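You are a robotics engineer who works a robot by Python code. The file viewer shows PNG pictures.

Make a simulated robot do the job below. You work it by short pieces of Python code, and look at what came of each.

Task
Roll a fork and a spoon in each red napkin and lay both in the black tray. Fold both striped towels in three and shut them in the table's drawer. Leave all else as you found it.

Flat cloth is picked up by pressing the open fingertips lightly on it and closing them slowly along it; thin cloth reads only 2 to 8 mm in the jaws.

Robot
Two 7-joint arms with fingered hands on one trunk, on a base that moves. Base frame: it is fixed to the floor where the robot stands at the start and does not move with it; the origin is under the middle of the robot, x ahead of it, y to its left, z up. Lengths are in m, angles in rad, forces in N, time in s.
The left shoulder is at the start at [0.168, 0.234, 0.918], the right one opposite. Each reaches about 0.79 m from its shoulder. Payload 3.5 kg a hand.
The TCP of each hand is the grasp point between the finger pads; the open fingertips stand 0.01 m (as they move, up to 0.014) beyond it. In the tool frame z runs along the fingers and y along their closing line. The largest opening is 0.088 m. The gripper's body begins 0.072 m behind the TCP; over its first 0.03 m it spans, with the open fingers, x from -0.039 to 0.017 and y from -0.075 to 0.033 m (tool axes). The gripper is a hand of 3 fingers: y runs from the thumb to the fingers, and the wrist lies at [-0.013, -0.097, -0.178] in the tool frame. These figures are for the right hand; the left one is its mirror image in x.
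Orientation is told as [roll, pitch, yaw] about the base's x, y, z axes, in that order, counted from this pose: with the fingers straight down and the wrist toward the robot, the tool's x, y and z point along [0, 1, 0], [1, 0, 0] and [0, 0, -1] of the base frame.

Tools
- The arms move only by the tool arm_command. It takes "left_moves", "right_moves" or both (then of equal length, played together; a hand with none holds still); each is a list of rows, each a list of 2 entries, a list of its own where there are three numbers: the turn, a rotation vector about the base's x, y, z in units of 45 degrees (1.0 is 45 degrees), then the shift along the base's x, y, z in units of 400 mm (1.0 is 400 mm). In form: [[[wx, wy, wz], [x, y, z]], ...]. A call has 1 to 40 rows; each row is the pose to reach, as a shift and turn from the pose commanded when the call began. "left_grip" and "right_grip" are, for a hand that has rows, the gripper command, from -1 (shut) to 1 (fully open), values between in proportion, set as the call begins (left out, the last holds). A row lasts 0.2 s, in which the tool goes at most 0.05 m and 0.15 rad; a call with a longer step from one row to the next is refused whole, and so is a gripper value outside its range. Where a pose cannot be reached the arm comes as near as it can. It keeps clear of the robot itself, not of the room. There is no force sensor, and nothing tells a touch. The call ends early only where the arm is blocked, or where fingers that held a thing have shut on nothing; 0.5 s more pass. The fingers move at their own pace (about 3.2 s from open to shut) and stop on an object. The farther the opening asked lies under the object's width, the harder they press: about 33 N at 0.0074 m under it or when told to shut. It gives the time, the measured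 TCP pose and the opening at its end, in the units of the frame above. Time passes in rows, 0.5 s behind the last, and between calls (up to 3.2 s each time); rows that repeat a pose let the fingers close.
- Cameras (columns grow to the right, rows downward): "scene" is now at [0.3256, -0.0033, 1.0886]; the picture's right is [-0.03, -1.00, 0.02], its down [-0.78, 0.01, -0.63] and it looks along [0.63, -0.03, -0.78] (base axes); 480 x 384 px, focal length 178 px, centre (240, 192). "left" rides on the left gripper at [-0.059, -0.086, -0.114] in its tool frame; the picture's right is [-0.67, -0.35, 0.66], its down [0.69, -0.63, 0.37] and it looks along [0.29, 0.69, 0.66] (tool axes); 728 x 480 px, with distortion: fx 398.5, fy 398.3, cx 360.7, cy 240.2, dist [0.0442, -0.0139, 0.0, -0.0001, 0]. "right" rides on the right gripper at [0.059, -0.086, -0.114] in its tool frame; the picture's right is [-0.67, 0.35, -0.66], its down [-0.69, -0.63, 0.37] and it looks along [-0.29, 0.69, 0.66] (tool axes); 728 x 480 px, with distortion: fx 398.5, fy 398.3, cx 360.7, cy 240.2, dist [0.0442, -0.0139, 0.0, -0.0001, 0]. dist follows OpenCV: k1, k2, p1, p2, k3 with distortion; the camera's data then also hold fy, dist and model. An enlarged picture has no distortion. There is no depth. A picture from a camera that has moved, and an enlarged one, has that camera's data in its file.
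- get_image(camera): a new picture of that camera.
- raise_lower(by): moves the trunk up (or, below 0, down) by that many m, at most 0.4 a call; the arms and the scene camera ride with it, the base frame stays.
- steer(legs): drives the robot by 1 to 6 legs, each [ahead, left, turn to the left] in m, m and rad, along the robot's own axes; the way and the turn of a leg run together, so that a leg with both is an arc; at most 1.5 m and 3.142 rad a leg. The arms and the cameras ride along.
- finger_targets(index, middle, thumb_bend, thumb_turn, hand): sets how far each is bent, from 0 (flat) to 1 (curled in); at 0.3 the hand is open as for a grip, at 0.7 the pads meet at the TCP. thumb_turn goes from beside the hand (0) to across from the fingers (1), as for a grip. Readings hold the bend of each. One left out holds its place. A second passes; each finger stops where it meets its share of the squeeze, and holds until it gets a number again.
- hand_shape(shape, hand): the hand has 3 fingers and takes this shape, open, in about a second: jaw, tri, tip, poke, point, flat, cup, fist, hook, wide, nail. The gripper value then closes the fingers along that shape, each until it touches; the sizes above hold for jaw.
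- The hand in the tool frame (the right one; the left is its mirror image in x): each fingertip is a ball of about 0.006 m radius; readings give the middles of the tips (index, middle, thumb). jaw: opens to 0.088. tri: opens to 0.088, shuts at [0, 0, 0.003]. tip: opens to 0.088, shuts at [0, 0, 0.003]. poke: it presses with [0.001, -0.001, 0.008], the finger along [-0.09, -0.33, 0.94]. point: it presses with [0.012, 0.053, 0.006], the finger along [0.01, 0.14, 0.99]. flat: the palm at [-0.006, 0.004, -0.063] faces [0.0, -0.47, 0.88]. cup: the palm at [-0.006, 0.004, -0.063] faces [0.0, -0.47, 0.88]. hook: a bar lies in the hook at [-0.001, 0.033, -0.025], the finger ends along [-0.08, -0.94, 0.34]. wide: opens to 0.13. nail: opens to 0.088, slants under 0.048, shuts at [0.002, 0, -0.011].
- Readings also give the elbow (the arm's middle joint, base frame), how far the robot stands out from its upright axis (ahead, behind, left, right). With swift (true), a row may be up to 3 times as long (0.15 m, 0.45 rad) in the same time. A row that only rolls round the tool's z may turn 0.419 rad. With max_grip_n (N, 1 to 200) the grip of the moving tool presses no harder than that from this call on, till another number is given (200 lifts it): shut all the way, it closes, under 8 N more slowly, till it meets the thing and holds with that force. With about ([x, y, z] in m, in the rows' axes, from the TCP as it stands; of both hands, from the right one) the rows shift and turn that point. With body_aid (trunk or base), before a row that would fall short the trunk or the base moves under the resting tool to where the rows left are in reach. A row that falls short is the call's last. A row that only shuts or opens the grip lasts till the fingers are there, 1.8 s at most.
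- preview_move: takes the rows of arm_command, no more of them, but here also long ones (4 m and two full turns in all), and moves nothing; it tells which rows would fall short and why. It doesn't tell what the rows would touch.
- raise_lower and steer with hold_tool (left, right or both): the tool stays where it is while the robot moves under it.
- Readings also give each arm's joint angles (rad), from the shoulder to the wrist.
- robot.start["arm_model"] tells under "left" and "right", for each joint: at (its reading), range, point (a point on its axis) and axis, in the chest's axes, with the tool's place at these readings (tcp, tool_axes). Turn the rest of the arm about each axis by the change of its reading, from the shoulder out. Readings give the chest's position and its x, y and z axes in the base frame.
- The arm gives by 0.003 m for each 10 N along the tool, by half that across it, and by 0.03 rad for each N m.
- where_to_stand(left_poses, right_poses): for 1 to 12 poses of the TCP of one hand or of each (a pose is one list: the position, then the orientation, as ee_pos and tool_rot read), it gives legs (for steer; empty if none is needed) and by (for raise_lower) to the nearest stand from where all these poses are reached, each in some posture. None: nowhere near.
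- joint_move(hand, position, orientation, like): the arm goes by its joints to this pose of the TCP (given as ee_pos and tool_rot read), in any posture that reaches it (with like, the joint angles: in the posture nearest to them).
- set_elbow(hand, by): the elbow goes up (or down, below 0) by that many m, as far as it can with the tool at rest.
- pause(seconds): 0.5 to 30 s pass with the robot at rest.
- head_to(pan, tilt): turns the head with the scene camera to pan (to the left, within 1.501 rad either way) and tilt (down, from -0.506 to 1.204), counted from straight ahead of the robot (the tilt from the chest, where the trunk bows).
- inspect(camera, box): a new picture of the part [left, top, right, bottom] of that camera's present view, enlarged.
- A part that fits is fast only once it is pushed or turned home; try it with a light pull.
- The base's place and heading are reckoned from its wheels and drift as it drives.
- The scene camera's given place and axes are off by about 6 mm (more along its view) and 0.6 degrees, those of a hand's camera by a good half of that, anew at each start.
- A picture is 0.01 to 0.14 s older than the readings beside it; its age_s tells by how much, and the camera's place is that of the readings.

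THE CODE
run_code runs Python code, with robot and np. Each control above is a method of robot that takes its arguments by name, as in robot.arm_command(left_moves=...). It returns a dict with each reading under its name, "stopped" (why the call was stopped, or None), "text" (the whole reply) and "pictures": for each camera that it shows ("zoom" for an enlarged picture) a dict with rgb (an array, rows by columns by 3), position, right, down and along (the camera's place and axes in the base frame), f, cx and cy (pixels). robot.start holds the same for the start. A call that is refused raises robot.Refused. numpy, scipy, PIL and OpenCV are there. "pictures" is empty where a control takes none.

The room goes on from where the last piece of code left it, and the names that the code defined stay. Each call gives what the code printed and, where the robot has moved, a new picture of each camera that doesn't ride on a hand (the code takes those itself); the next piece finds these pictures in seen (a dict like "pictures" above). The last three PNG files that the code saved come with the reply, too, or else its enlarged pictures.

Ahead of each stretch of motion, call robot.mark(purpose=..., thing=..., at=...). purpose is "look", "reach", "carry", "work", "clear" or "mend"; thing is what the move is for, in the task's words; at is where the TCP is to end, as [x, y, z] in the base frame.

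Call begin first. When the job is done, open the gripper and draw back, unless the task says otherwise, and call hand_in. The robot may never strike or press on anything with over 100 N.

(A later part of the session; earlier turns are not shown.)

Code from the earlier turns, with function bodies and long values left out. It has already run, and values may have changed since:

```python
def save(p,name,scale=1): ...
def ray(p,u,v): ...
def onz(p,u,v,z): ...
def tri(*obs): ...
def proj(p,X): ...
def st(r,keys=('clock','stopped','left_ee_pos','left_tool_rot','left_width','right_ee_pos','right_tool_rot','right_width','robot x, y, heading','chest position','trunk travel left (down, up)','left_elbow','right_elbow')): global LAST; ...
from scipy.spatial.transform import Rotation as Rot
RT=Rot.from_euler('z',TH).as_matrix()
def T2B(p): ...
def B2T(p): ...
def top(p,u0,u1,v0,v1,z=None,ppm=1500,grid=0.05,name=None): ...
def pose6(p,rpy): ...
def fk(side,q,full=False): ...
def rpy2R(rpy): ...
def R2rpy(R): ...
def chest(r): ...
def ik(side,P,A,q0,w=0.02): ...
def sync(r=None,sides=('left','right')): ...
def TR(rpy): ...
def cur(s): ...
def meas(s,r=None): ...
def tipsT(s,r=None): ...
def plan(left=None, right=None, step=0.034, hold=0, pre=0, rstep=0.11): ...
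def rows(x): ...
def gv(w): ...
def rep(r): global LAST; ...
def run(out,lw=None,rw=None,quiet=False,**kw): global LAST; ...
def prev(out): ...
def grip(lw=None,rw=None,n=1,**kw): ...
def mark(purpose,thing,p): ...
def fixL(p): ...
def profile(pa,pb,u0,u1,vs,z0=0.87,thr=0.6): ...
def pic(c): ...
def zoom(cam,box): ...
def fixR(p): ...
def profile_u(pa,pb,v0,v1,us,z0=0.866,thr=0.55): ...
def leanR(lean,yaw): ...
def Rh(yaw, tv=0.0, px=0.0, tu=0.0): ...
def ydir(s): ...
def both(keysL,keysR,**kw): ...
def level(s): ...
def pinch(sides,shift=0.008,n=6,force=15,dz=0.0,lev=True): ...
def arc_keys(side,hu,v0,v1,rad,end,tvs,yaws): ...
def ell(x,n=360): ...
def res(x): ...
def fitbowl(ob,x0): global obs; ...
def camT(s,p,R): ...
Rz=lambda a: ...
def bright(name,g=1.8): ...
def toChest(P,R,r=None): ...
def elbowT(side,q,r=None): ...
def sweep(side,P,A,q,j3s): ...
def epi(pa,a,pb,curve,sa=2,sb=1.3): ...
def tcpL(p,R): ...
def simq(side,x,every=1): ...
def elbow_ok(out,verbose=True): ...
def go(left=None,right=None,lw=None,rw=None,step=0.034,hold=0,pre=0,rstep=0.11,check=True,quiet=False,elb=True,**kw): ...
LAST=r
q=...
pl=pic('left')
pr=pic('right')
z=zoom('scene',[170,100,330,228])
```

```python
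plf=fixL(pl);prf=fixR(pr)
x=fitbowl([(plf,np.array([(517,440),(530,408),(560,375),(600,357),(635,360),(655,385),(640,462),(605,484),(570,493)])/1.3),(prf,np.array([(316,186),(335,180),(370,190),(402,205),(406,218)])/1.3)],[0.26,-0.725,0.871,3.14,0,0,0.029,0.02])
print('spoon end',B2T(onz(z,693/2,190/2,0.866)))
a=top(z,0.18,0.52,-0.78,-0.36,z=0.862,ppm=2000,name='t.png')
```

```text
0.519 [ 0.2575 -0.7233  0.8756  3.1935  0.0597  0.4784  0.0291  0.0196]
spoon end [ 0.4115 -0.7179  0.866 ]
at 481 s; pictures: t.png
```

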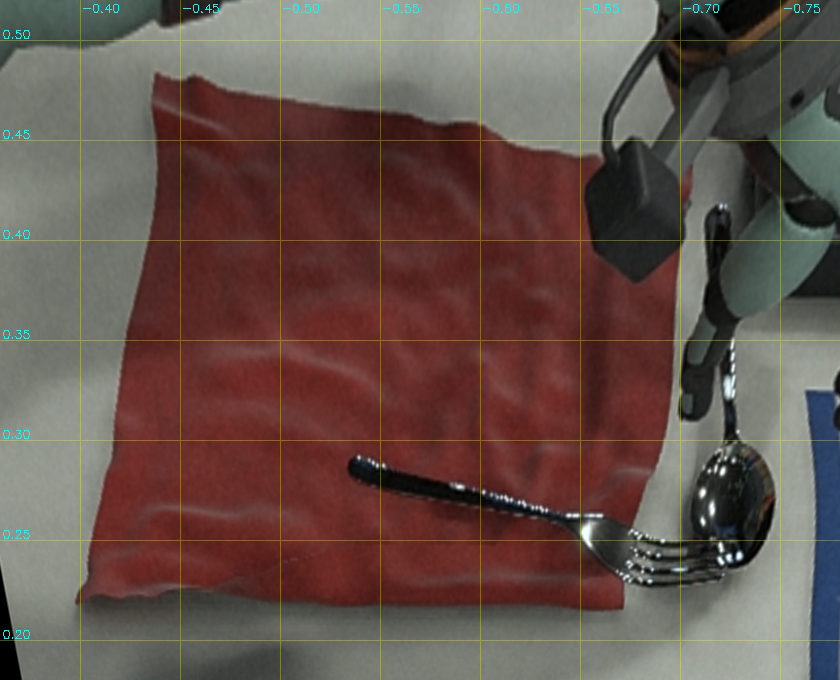

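```python
zr=zoom('right',[220,110,340,190]); save(zr,'r.png',1.3); bright('r.png',1.3)
zl=zoom('left',[370,255,550,395]); save(zl,'l.png',1.3); bright('l.png',1.3)
```

```text
at 481 s; pictures: r.png, l.png
```

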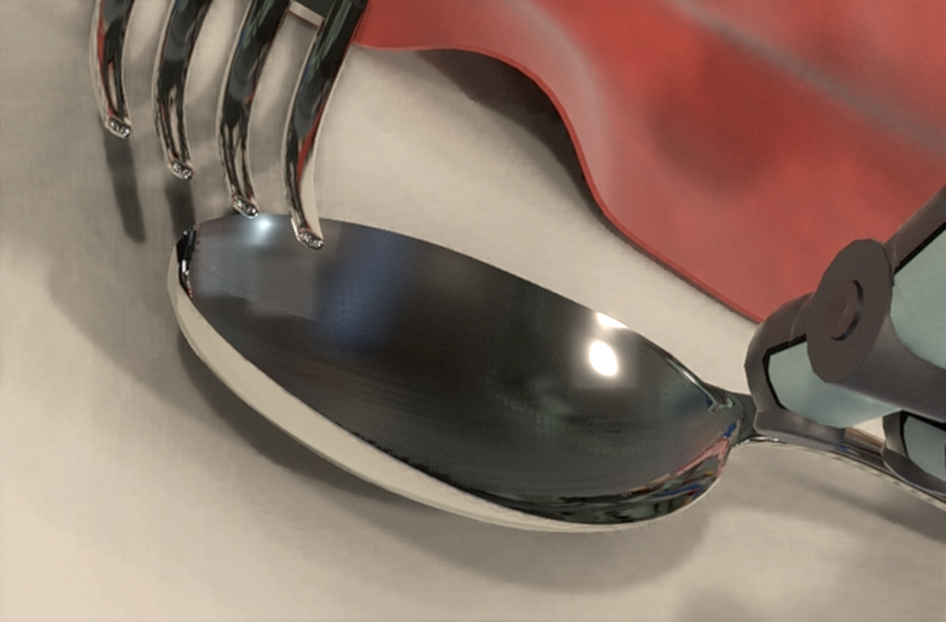

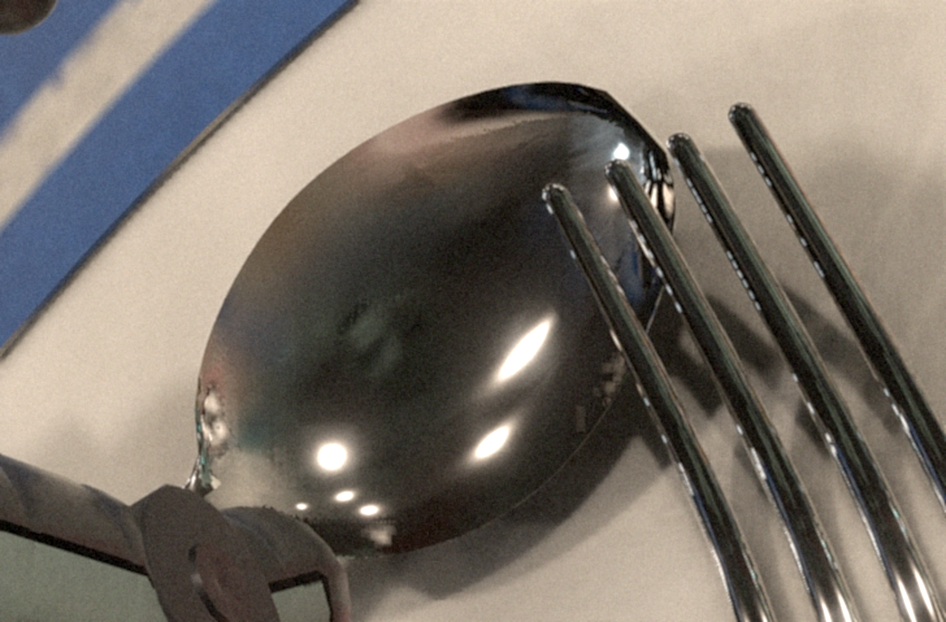

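```python
zlf=fixL(zl);zrf=fixR(zr)
x=fitbowl([(zlf,np.array([(197,410),(215,320),(270,225),(350,152),(450,102),(550,82),(610,92),(665,150),(672,230),(650,325),(600,420),(520,500),(440,542),(370,556)])/1.3),(zrf,np.array([(180,240),(215,216),(330,219),(450,250),(560,296),(650,342),(705,385),(735,450),(690,505),(600,522),(480,497),(380,452),(280,395),(205,320)])/1.3)],[0.26,-0.725,0.873,3.14,0,0.3,0.029,0.02])
print(ell(x,9).round(4))
for a,b in [((740,110),(118,128)),((552,192),(310,240))]:
    t=tri((zlf,a[0]/1.3,a[1]/1.3),(zrf,b[0]/1.3,b[1]/1.3)); print(B2T(t[0]),t[1])
```

```text
0.504 [ 0.2585 -0.725   0.8742  3.189   0.0177  0.2533  0.0306  0.0192]
[[ 0.228  -0.7264  0.8737]
 [ 0.2375 -0.7391  0.8773]
 [ 0.2593 -0.7435  0.879 ]
 [ 0.2807 -0.7371  0.878 ]
 [ 0.2891 -0.7235  0.8748]
 [ 0.2796 -0.7108  0.8712]
 [ 0.2577 -0.7064  0.8694]
 [ 0.2363 -0.7129  0.8705]
 [ 0.228  -0.7264  0.8737]]
[ 0.219  -0.7169  0.8806] [0.0005, 0.0005]
[ 0.2376 -0.7225  0.8813] [0.0004, 0.0004]
at 481 s; pictures: none, as the robot has not moved
```

```python
S=Rh(-1.53,tu=-0.15)
r=go(left=[([0.263,-0.7245,0.895],S),([0.263,-0.7245,0.8755],S)],step=[0.018,0.01],quiet=True)
print(tipsT('left'))
r=run({'left':np.zeros((5,6))},lw=0,max_grip_n=12,quiet=True)
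print(r['left_fingertips'],r['left_bend'],r['left_width'])
zl=zoom('left',[230,170,530,430]); save(zl,'l.png',1.3); bright('l.png',1.3)
zr=zoom('right',[200,80,380,200]); save(zr,'r.png',1.3); bright('r.png',1.3)
```

```text
4 rows: every row is in reach
[[ 0.2601 -0.7581  0.8769]
 [ 0.2742 -0.7573  0.8765]
 [ 0.2619 -0.6927  0.8684]]
[[-0.0058, 0.0178, 0.0016], [0.0092, 0.0059, 0.0016], [-0.0005, -0.015, 0.0007]] [0.6, 0.7, 0.59, 1.0] 0.0199
at 486 s; pictures: scene, l.png, r.png
```

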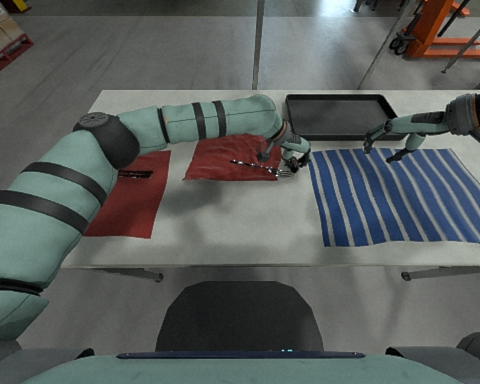

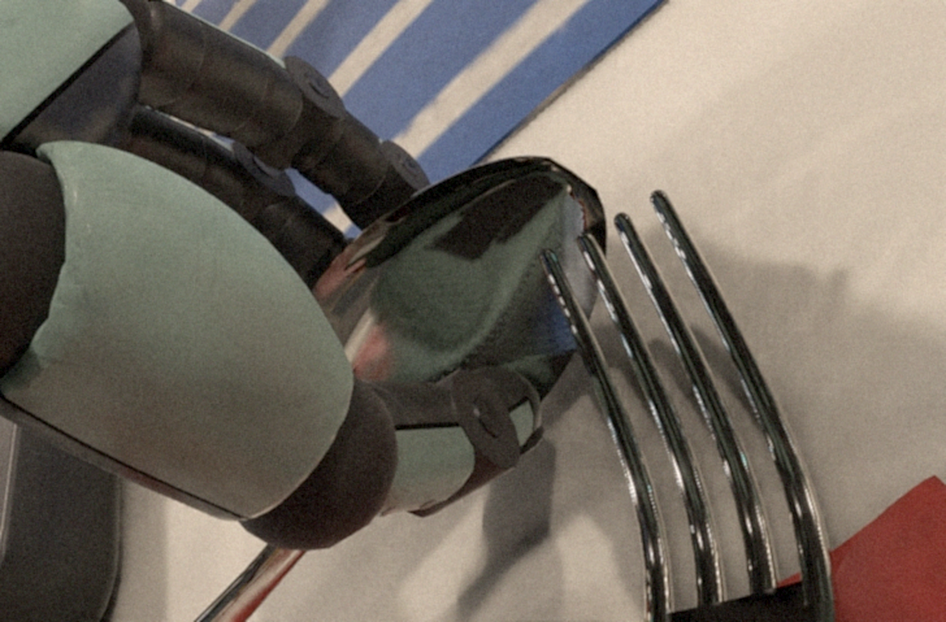

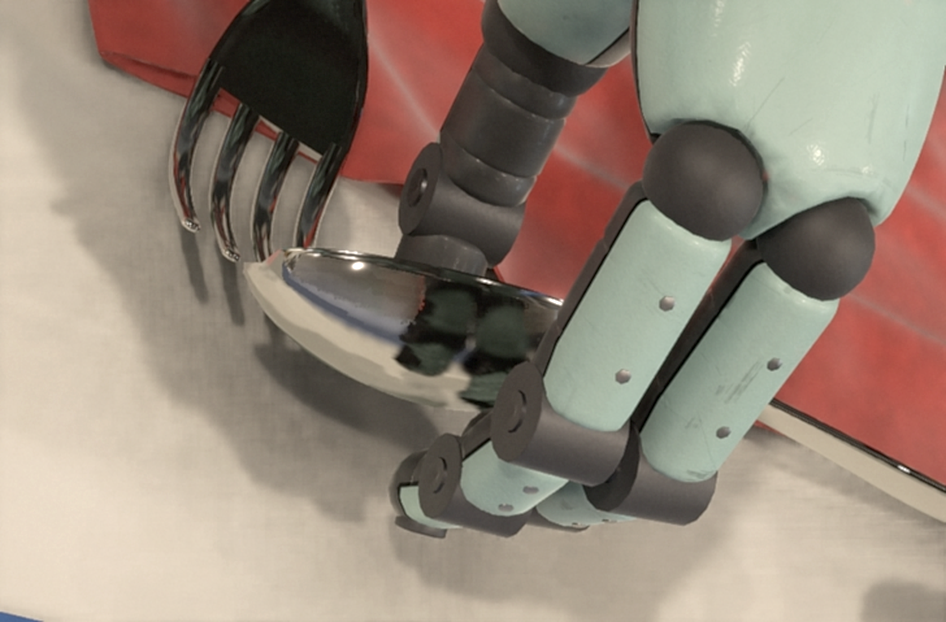

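```python
mark('carry','spoon',[0.294,-0.628,0.885])
r=go(left=[([0.278,-0.727,0.878],S),([0.288,-0.725,0.895],S)],step=0.008,quiet=True)
print(r['left_fingertips'],r['left_bend'],r['left_width'])
zl=zoom('left',[180,150,530,480]); save(zl,'l.png',1.3); bright('l.png',1.3)
zr=zoom('right',[200,60,470,240]); save(zr,'r.png',1.3); bright('r.png',1.3)
```

```text
5 rows: every row is in reach
t 487.3 stopped stopped in row 5 (left hand): the held thing left the tool; the commanded pose is now the measured one 
  left: [ 0.2886 -0.7252  0.8948] [-0.009 -0.145 -1.532] w=0.007 err=[ 0.6192 -0.1288 -0.2   ] 
  right: [ 0.2105 -0.8811  0.98  ] [-0.002 -0.003  0.901] w=0.032 err=[ 0.6182 -1.0024  0.    ]
  NOTE ["left joints allow a turn about the tool's z of: [0.698, -0.349]", 'stopped in row 5 (left hand): the held thing left the tool; the commanded pose is now the measured one']
Traceback (most recent call last):
  File "code203", line 3, in <module>
    r=go(left=[([0.278,-0.727,0.878],S),([0.288,-0.725,0.895],S)],step=0.008,quiet=True)
  File "code172", line 27, in go
    if r['stopped']: raise RuntimeError('stopped: '+str(r['stopped']))
                     ^^^^^^^^^^^^^^^^^^^^^^^^^^^^^^^^^^^^^^^^^^^^^^^^^
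RuntimeError: stopped: stopped in row 5 (left hand): the held thing left the tool; the commanded pose is now the measured one
at 487 s; pictures: scene
```

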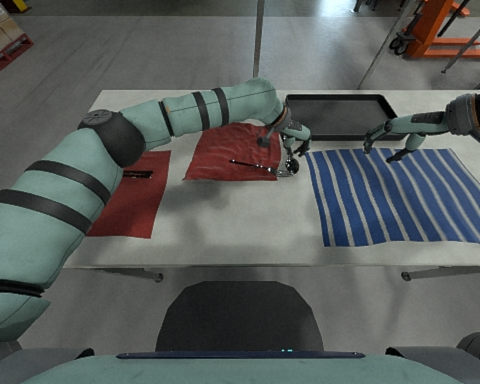

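```python
zl=zoom('left',[280,200,600,480]); save(zl,'l.png',1.3); bright('l.png',1.3)
zr=zoom('right',[200,60,470,240]); save(zr,'r.png',1.3); bright('r.png',1.3)
z=zoom('scene',[255,135,315,183]); save(z,'z.png',2); bright('z.png',1.3)
```

```text
at 487 s; pictures: l.png, r.png, z.png
```

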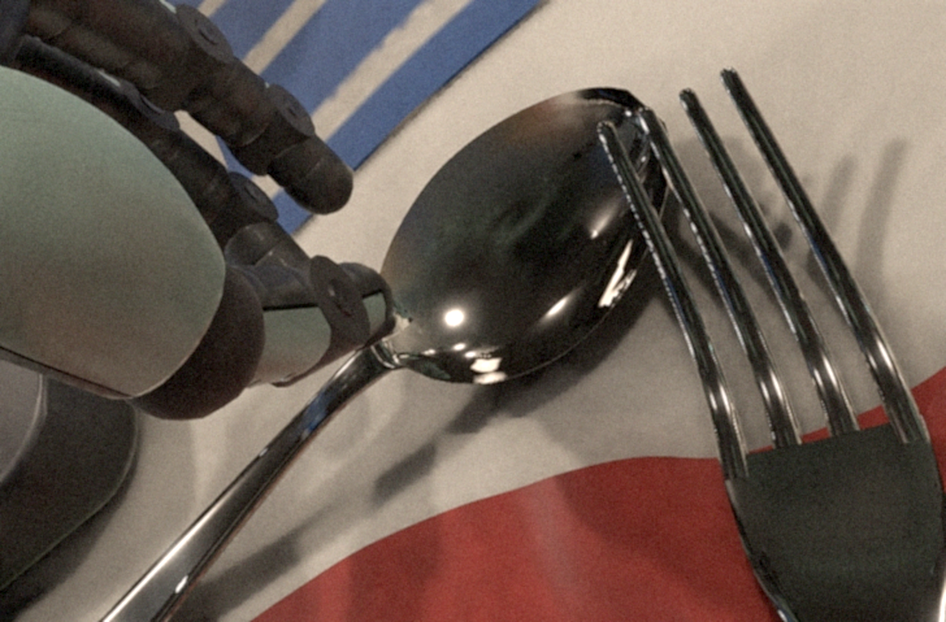

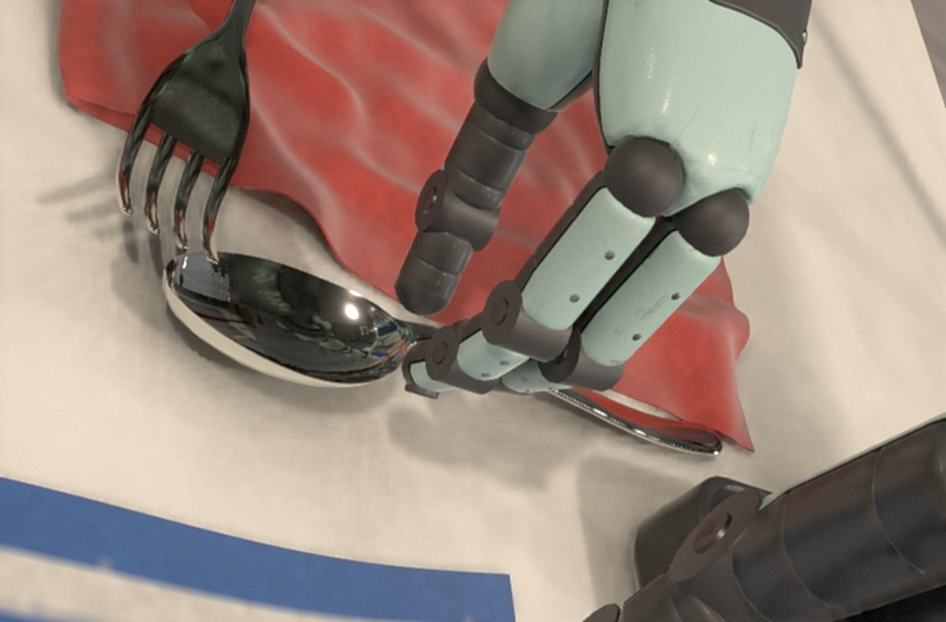

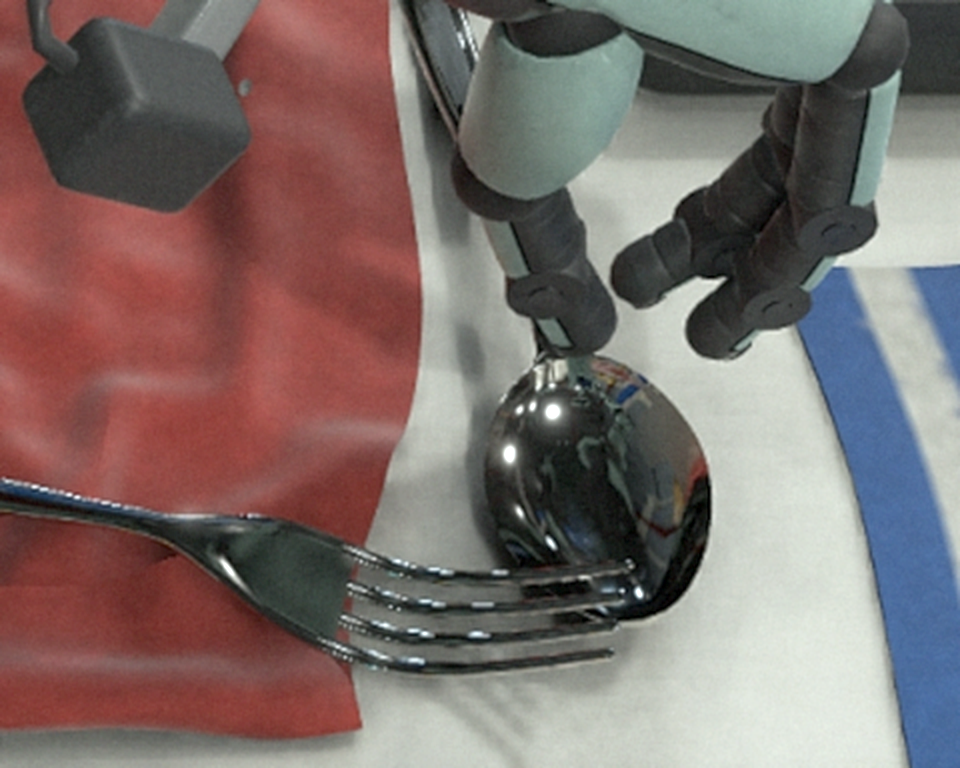

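```python
S=Rh(-1.5)
mark('mend','spoon',[0.296,-0.727,0.87])
r=go(left=[([0.275,-0.724,0.90],S)],lw=0.012,quiet=True,hold=1)
r=go(left=[([0.267,-0.722,0.89],S)],lw=0,max_grip_n=15,quiet=True,hold=2)
print(r['left_fingertips'])
r=go(left=[([0.267,-0.722,0.871],S)],step=0.009,quiet=True)
r=go(left=[([0.298,-0.727,0.871],Rh(-1.56))],step=0.01,quiet=True)
r=go(left=[([0.297,-0.727,0.905],Rh(-1.56))],step=0.015,quiet=True)
r=grip(lw=0.056,quiet=True)
zl=zoom('left',[280,200,600,480]); save(zl,'l.png',1.3); bright('l.png',1.3)
zr=zoom('right',[200,60,470,240]); save(zr,'r.png',1.3); bright('r.png',1.3)
```

```text
3 rows: every row is in reach
3 rows: every row is in reach
[[-0.005, 0.0014, 0.0045], [0.0085, 0.003, 0.0033], [0.0011, -0.003, 0.0027]]
3 rows: every row is in reach
4 rows: every row is in reach
3 rows: every row is in reach
at 494 s; pictures: scene, l.png, r.png
```

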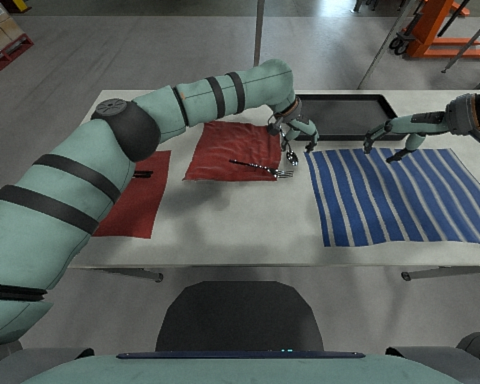

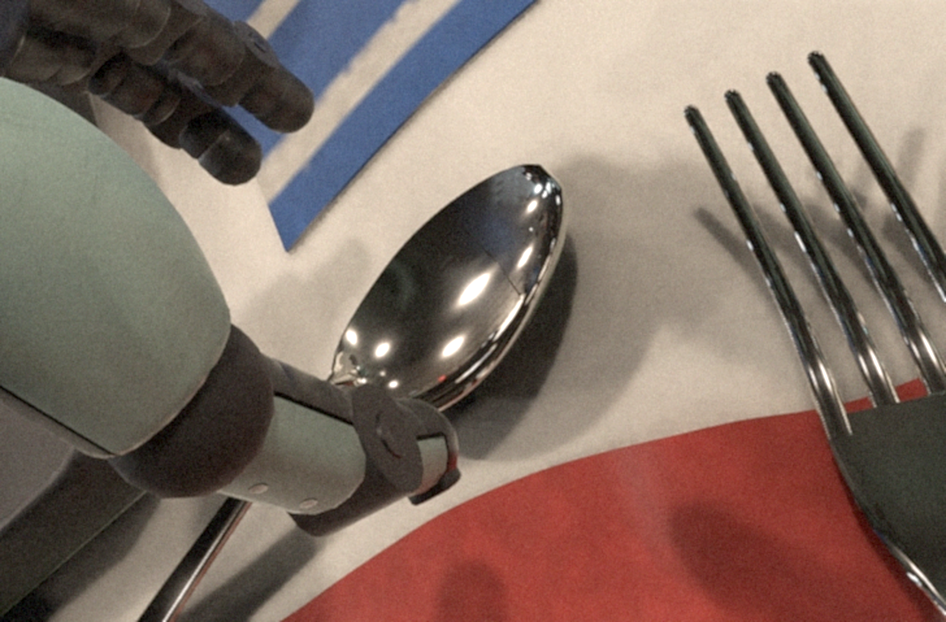

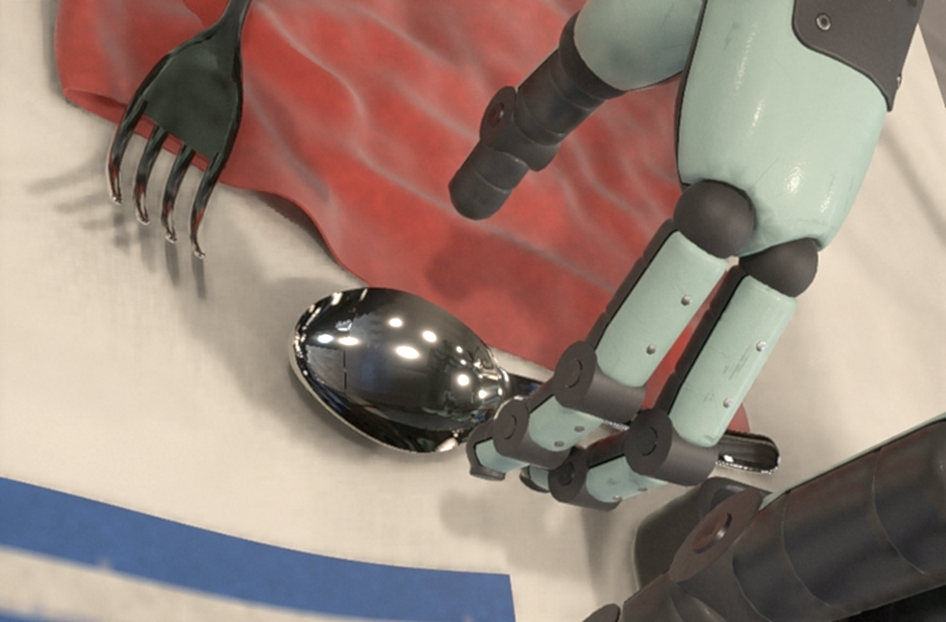

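```python
zl=zoom('left',[280,200,600,480]); save(zl,'l.png',1.3); bright('l.png',1.3)
zr=zoom('right',[200,60,470,240]); save(zr,'r.png',1.3); bright('r.png',1.3)
```

```text
at 494 s; pictures: l.png, r.png
```

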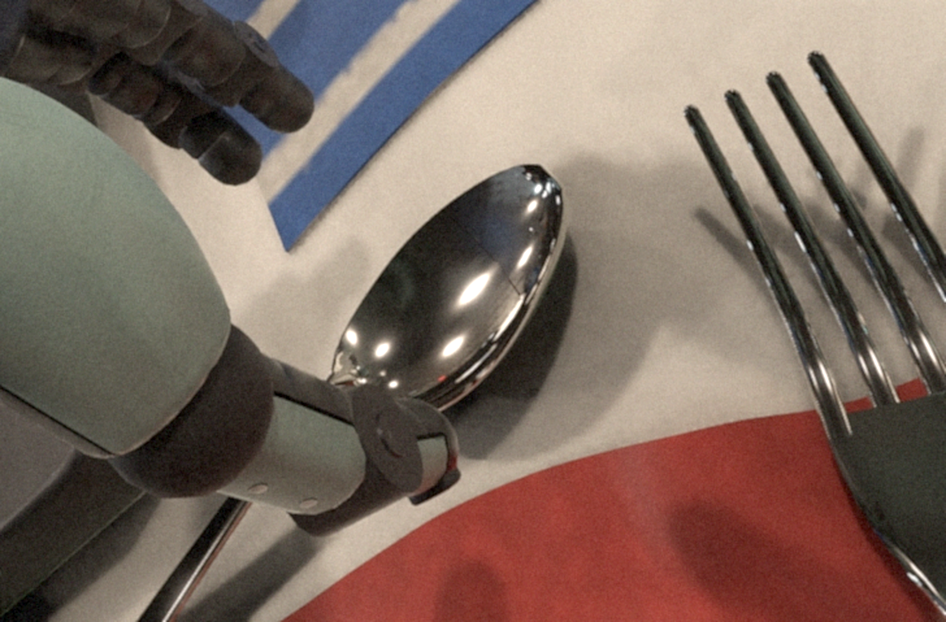

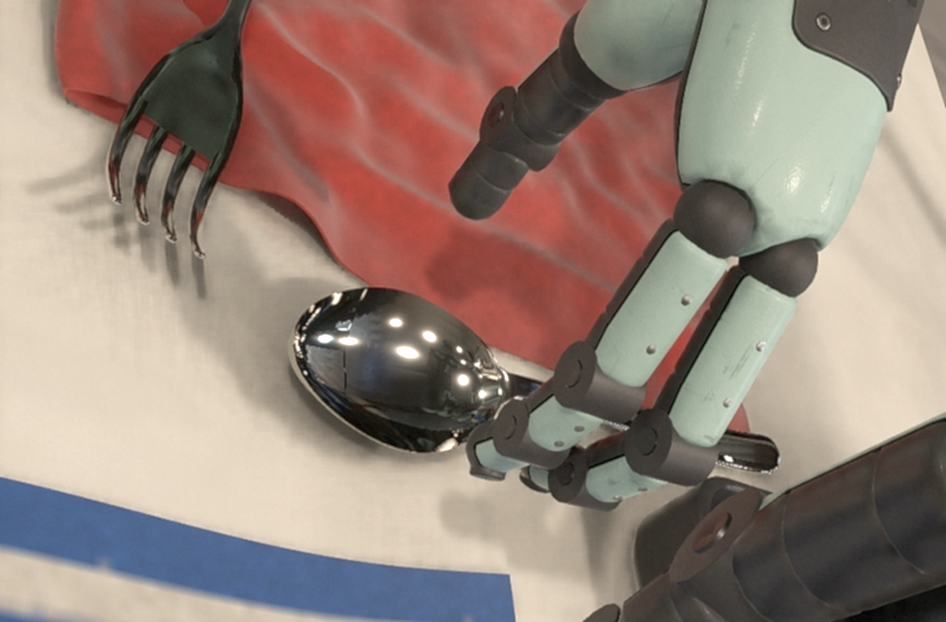

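```python
zlf=fixL(zl);zrf=fixR(zr)
x=fitbowl([(zlf,np.array([(335,350),(360,295),(410,238),(470,190),(520,165),(545,170),(562,195),(555,245),(530,300),(490,355),(445,398)])/1.3),(zrf,np.array([(295,340),(305,312),(340,293),(380,288),(430,302),(470,330),(495,362),(465,440),(425,451),(375,438),(330,408),(302,372)])/1.3)],[0.29,-0.725,0.873,3.14,0,-0.2,0.029,0.02])
print(ell(x,9).round(4)); print(B2T(onz(zrf,778/1.3,455/1.3,0.868)))
```

```text
0.424 [ 0.2921 -0.7239  0.875   3.2541  0.0138 -0.2889  0.0302  0.0191]
[[ 0.2621 -0.7273  0.8746]
 [ 0.2724 -0.7392  0.8708]
 [ 0.2942 -0.7421  0.8695]
 [ 0.3148 -0.7344  0.8714]
 [ 0.322  -0.7205  0.8754]
 [ 0.3118 -0.7087  0.8791]
 [ 0.2899 -0.7057  0.8804]
 [ 0.2694 -0.7135  0.8785]
 [ 0.2621 -0.7273  0.8746]]
[ 0.4472 -0.703   0.868 ]
at 494 s; pictures: none, as the robot has not moved
```

```python
S=Rh(-1.46,tu=0.09)
mark('reach','spoon',[0.293,-0.724,0.872])
r=go(left=[([0.293,-0.7238,0.89],S),([0.293,-0.7238,0.8722],S)],step=[0.012,0.009],quiet=True)
print(tipsT('left'))
r=run({'left':np.zeros((7,6))},lw=0,max_grip_n=12,quiet=True)
print(r['left_fingertips'],r['left_bend'],r['left_width'])
zl=zoom('left',[230,170,530,430]); save(zl,'l.png',1.3); bright('l.png',1.3)
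zr=zoom('right',[230,80,410,200]); save(zr,'r.png',1.3); bright('r.png',1.3)
```

```text
4 rows: every row is in reach
[[ 0.2931 -0.7577  0.8667]
 [ 0.3055 -0.7568  0.8673]
 [ 0.2885 -0.6881  0.874 ]]
[[-0.0042, 0.0035, 0.0024], [0.0091, 0.0089, 0.0018], [-0.0011, -0.007, 0.0001]] [0.71, 0.69, 0.66, 1.0] 0.009
at 499 s; pictures: scene, l.png, r.png
```

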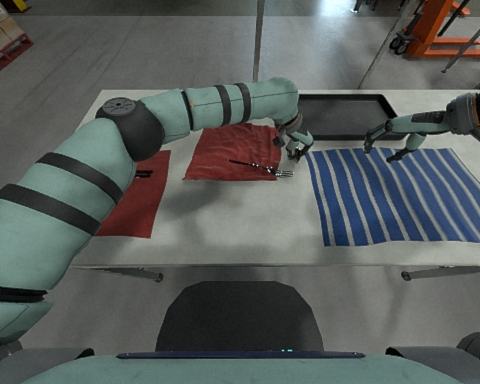

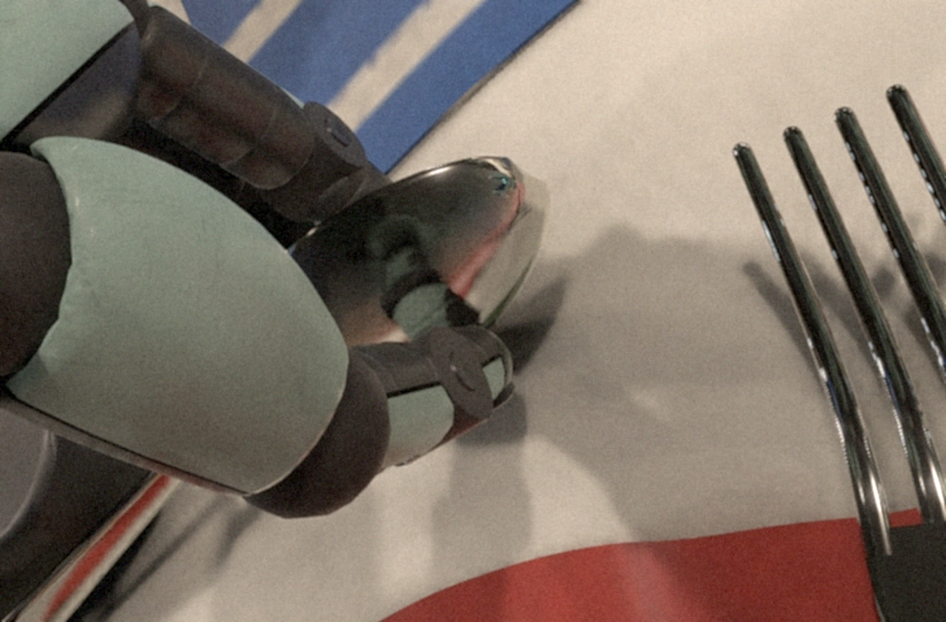

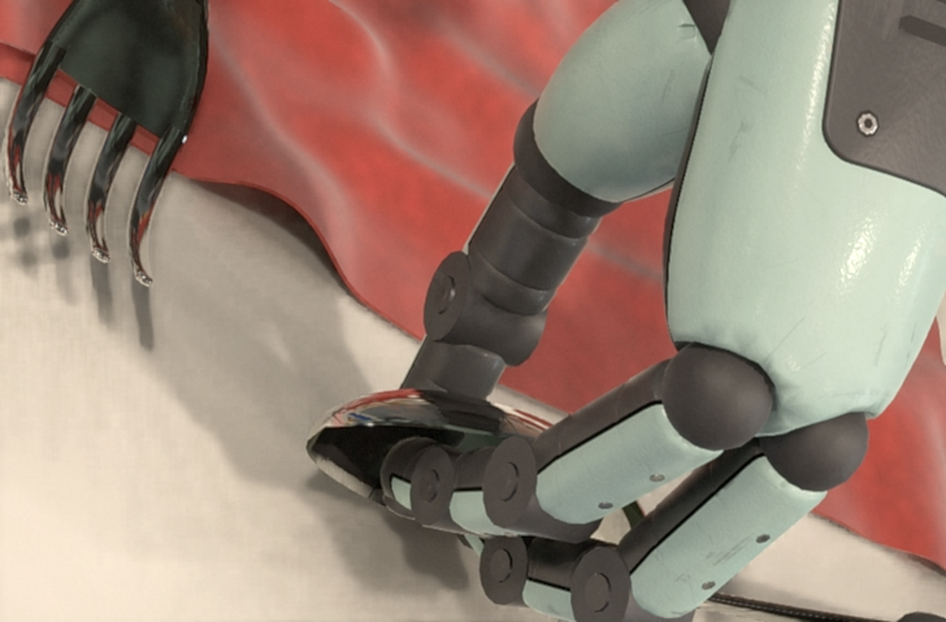

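```python
mark('carry','spoon',[0.294,-0.628,0.89])
r=go(left=[([0.293,-0.722,0.897],S)],step=0.007,quiet=True)
print(r['left_fingertips'],r['left_bend'],r['left_width'])
pl=pic('left'); save(pl,'l.png',1.3); bright('l.png',1.3)
zr=zoom('right',[200,60,470,240]); save(zr,'r.png',1.3); bright('r.png',1.3)
z=zoom('scene',[250,105,330,169]); save(z,'z.png',2); bright('z.png',1.3)
```

```text
4 rows: every row is in reach
[[-0.0049, 0.0026, 0.0023], [0.0087, 0.0084, 0.0032], [-0.0014, -0.0073, 0.0009]] [0.71, 0.69, 0.66, 1.0] 0.0062
at 500 s; pictures: scene, l.png, r.png, z.png
```

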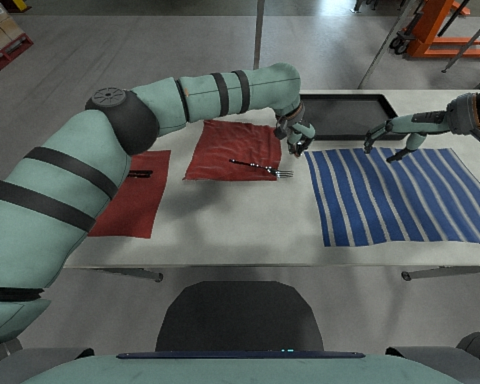

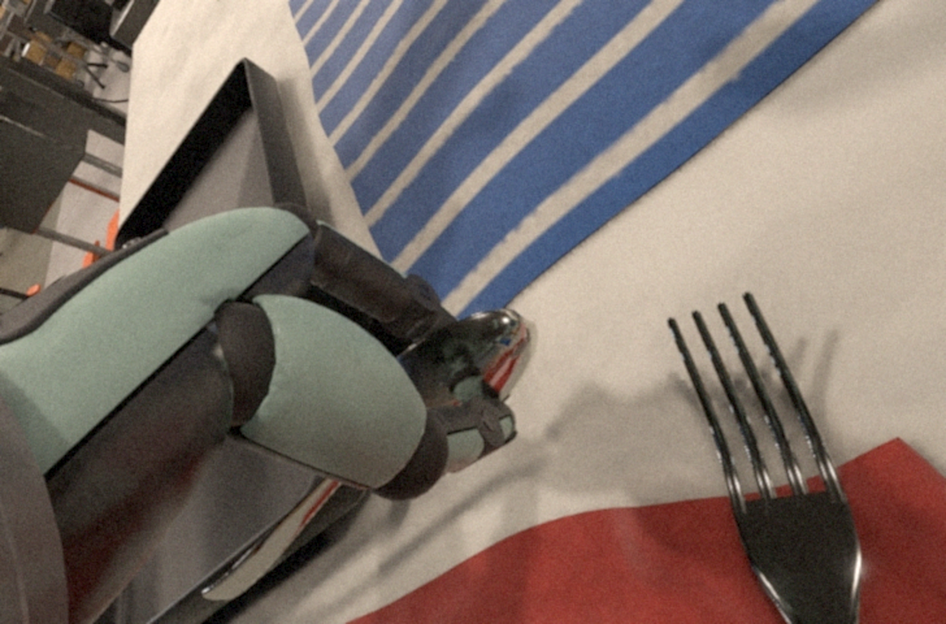

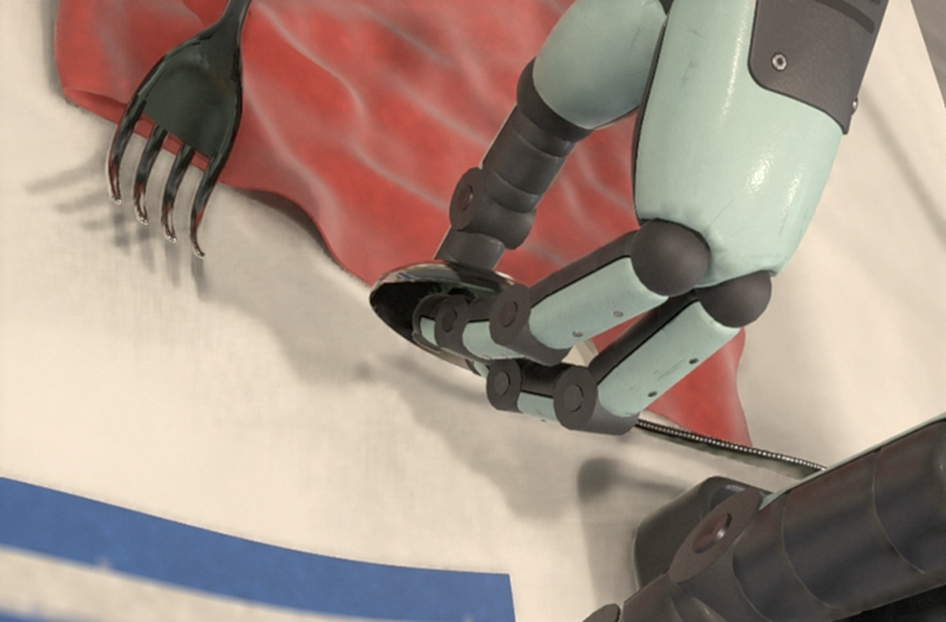

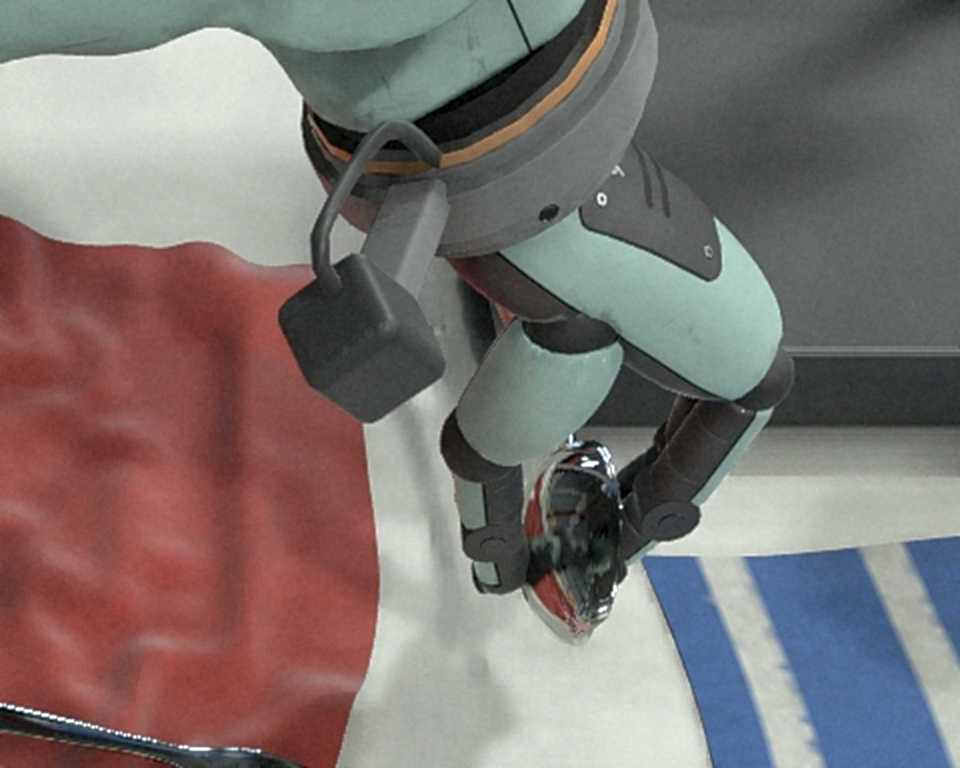

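```python
plf=fixL(pl);zrf=fixR(zr)
print(epi(plf,(203,593),zrf,[(640,423),(825,468),(900,486)],1.3,1.3))
print(epi(plf,(330,485),zrf,[(560,400),(640,423),(825,468)],1.3,1.3))
t=tri((plf,528/1.3,322/1.3),(zrf,371/1.3,298/1.3)); print('tip',B2T(t[0]),t[1])
```

```text
(array([ 0.437 , -0.7297,  0.9007]), [0.0001, 0.0001])
(array([ 0.3614, -0.7341,  0.8972]), [0.0003, 0.0003])
tip [ 0.2644 -0.731   0.9019] [0.001, 0.001]
at 500 s; pictures: none, as the robot has not moved
```

```python
Se=Rot.from_rotvec(RT@np.array([0.12,0.993,0])*-0.6).as_matrix()@Rz(1.44)@S
Sm=Rz(0.7)@S
r=go(left=[([0.295,-0.715,0.925],Rz(0.1)@S),([0.305,-0.675,0.925],Sm),([0.311,-0.632,0.91],Se),([0.311,-0.630,0.885],Se)],step=[0.015,0.02,0.02,0.009],rstep=0.1)
print(r['left_fingertips'],r['left_width'])
pl=pic('left'); save(pl,'l.png',1.3); bright('l.png',1.3)
zr=zoom('right',[200,0,470,180]); save(zr,'r.png',1.3); bright('r.png',1.3)
```

```text
21 rows: every row is in reach
left elbow clearance 0.193 at [ 0.152 -0.388  1.119] end q [ 1.89  0.37 -1.82  1.77  0.99 -1.75  2.72] min|j6| 0.97
t 504.5 stopped None 
  left: [ 0.311  -0.6299  0.8851] [-0.054 -0.506 -0.007] w=0.0035 err=[-0.028   0.0595  0.1   ] 
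  right: [ 0.2107 -0.8807  0.9798] [-0.002 -0.003  0.901] w=0.032 err=[ 0.8182 -0.6024 -0.2   ]
  NOTE ["left joints allow a turn about the tool's z of: [3.316, -1.047]"]
  elbows [ 0.15  -0.377  1.17 ] [-0.104 -1.08   1.199]
[[-0.0046, 0.0042, 0.0028], [0.0091, 0.0068, 0.0027], [-0.0014, -0.0073, 0.0009]] 0.0035
at 505 s; pictures: scene, l.png, r.png
```

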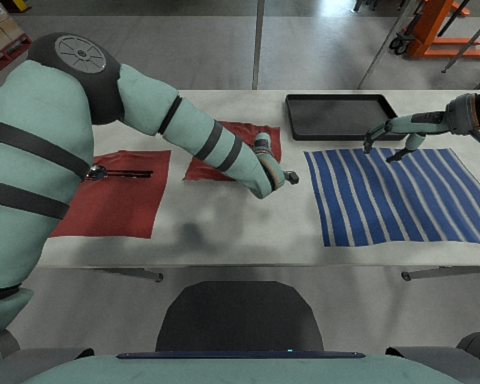

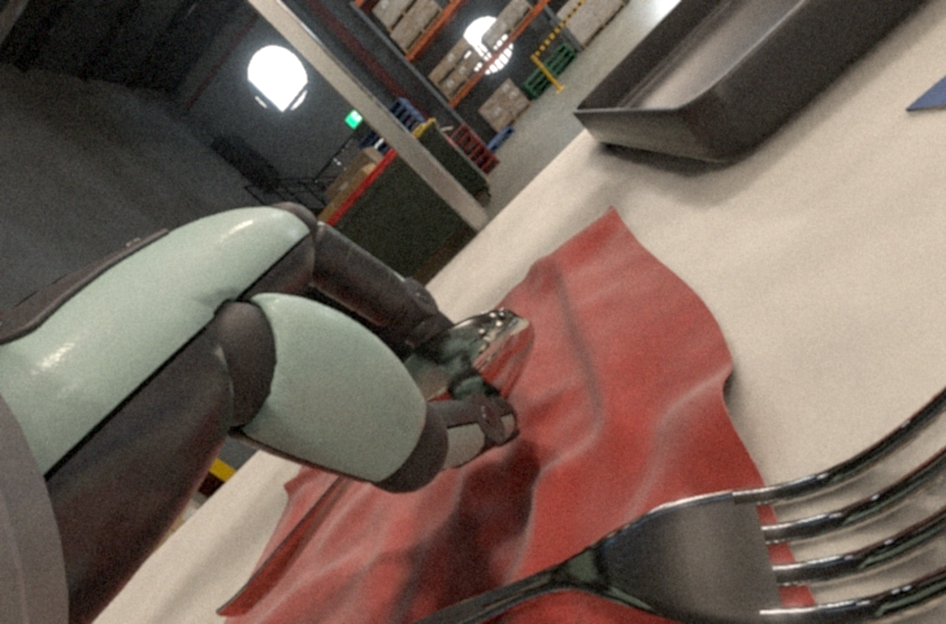

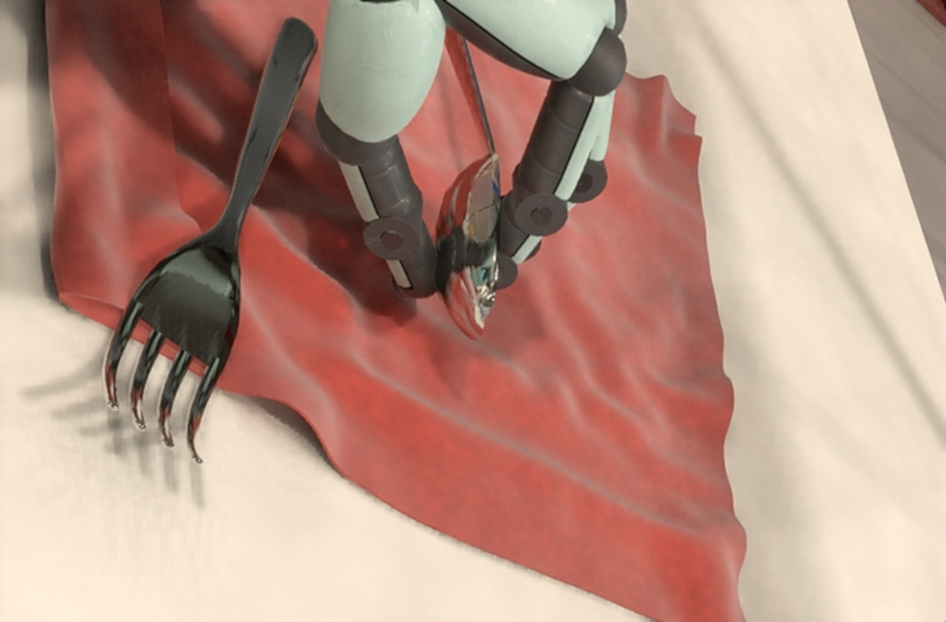

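```python
plf=fixL(pl);zrf=fixR(zr)
print(epi(zrf,(465,45),plf,[(380,440),(340,480),(220,608)],1.3,1.3))
print(epi(plf,(220,608),zrf,[(492,150),(465,45),(400,-190)],1.3,1.3))
t=tri((plf,528/1.3,322/1.3),(zrf,480/1.3,332/1.3)); print('tip',B2T(t[0]),t[1])
for zz in (0.865,0.875,0.885): print(B2T(onz(plf,220/1.3,608/1.3,zz)))
```

```text
(array([ 0.3257, -0.5394,  0.8915]), [0.0002, 0.0002])
(array([ 0.3237, -0.4963,  0.8891]), [0.0002, 0.0002])
tip [ 0.3099 -0.6569  0.8955] [0.0004, 0.0004]
[ 0.3853 -0.4186  0.865 ]
[ 0.3596 -0.4511  0.875 ]
[ 0.334  -0.4835  0.885 ]
at 505 s; pictures: none, as the robot has not moved
```

```python
r=go(left=[([0.311,-0.630,0.882],Se)],lw=0.028,hold=4,quiet=True)
mark('clear','spoon',[0.25,-0.45,0.96])
r=go(left=[([0.292,-0.631,0.90],Se),([0.28,-0.60,0.945],Rh(-0.3,tv=-0.3)),([0.25,-0.45,0.96],Rh(-1.2,tv=-0.05))],
     right=[([0.21,-0.87,0.98],Rh(0.9)),([0.22,-0.82,0.97],Rh(0.6)),([0.235,-0.71,0.93],Rh(-0.15))],step=[0.012,0.025,0.034],rw=0.038)
z=zoom('scene',[170,100,330,228]); save(z,'z.png',2)
pl=pic('left'); save(pl,'l.png',1.3); bright('l.png',1.3)
pr=pic('right'); save(pr,'r.png',1.3); bright('r.png',1.3)
```

```text
5 rows: every row is in reach
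14 rows: every row is in reach
left elbow clearance 0.238 at [ 0.15  -0.375  1.164] end q [ 1.91  1.27 -1.67  2.01  2.06 -0.73  0.  ] min|j6| 0.59
right elbow clearance 0.256 at [ 0.042 -1.02   1.182] end q [ 1.81  1.16 -1.57  2.28  1.49 -1.65  2.27] min|j6| 0.88
t 509.8 stopped None 
  left: [ 0.2497 -0.4494  0.9598] [ 0.047 -0.023 -1.202] w=0.0277 err=[-0.3765  0.548  -0.2   ] 
  right: [ 0.2356 -0.71    0.9302] [-0.007 -0.002 -0.146] w=0.0363 err=[0.5903 0.0518 0.2   ]
  NOTE ["left joints allow a turn about the tool's z of: [1.396, -0.175]", "right joints allow a turn about the tool's z of: [1.396, -2.618]"]
  elbows [ 0.058 -0.127  1.223] [ 0.08  -0.978  1.188]
at 510 s; pictures: scene, z.png, l.png, r.png
```

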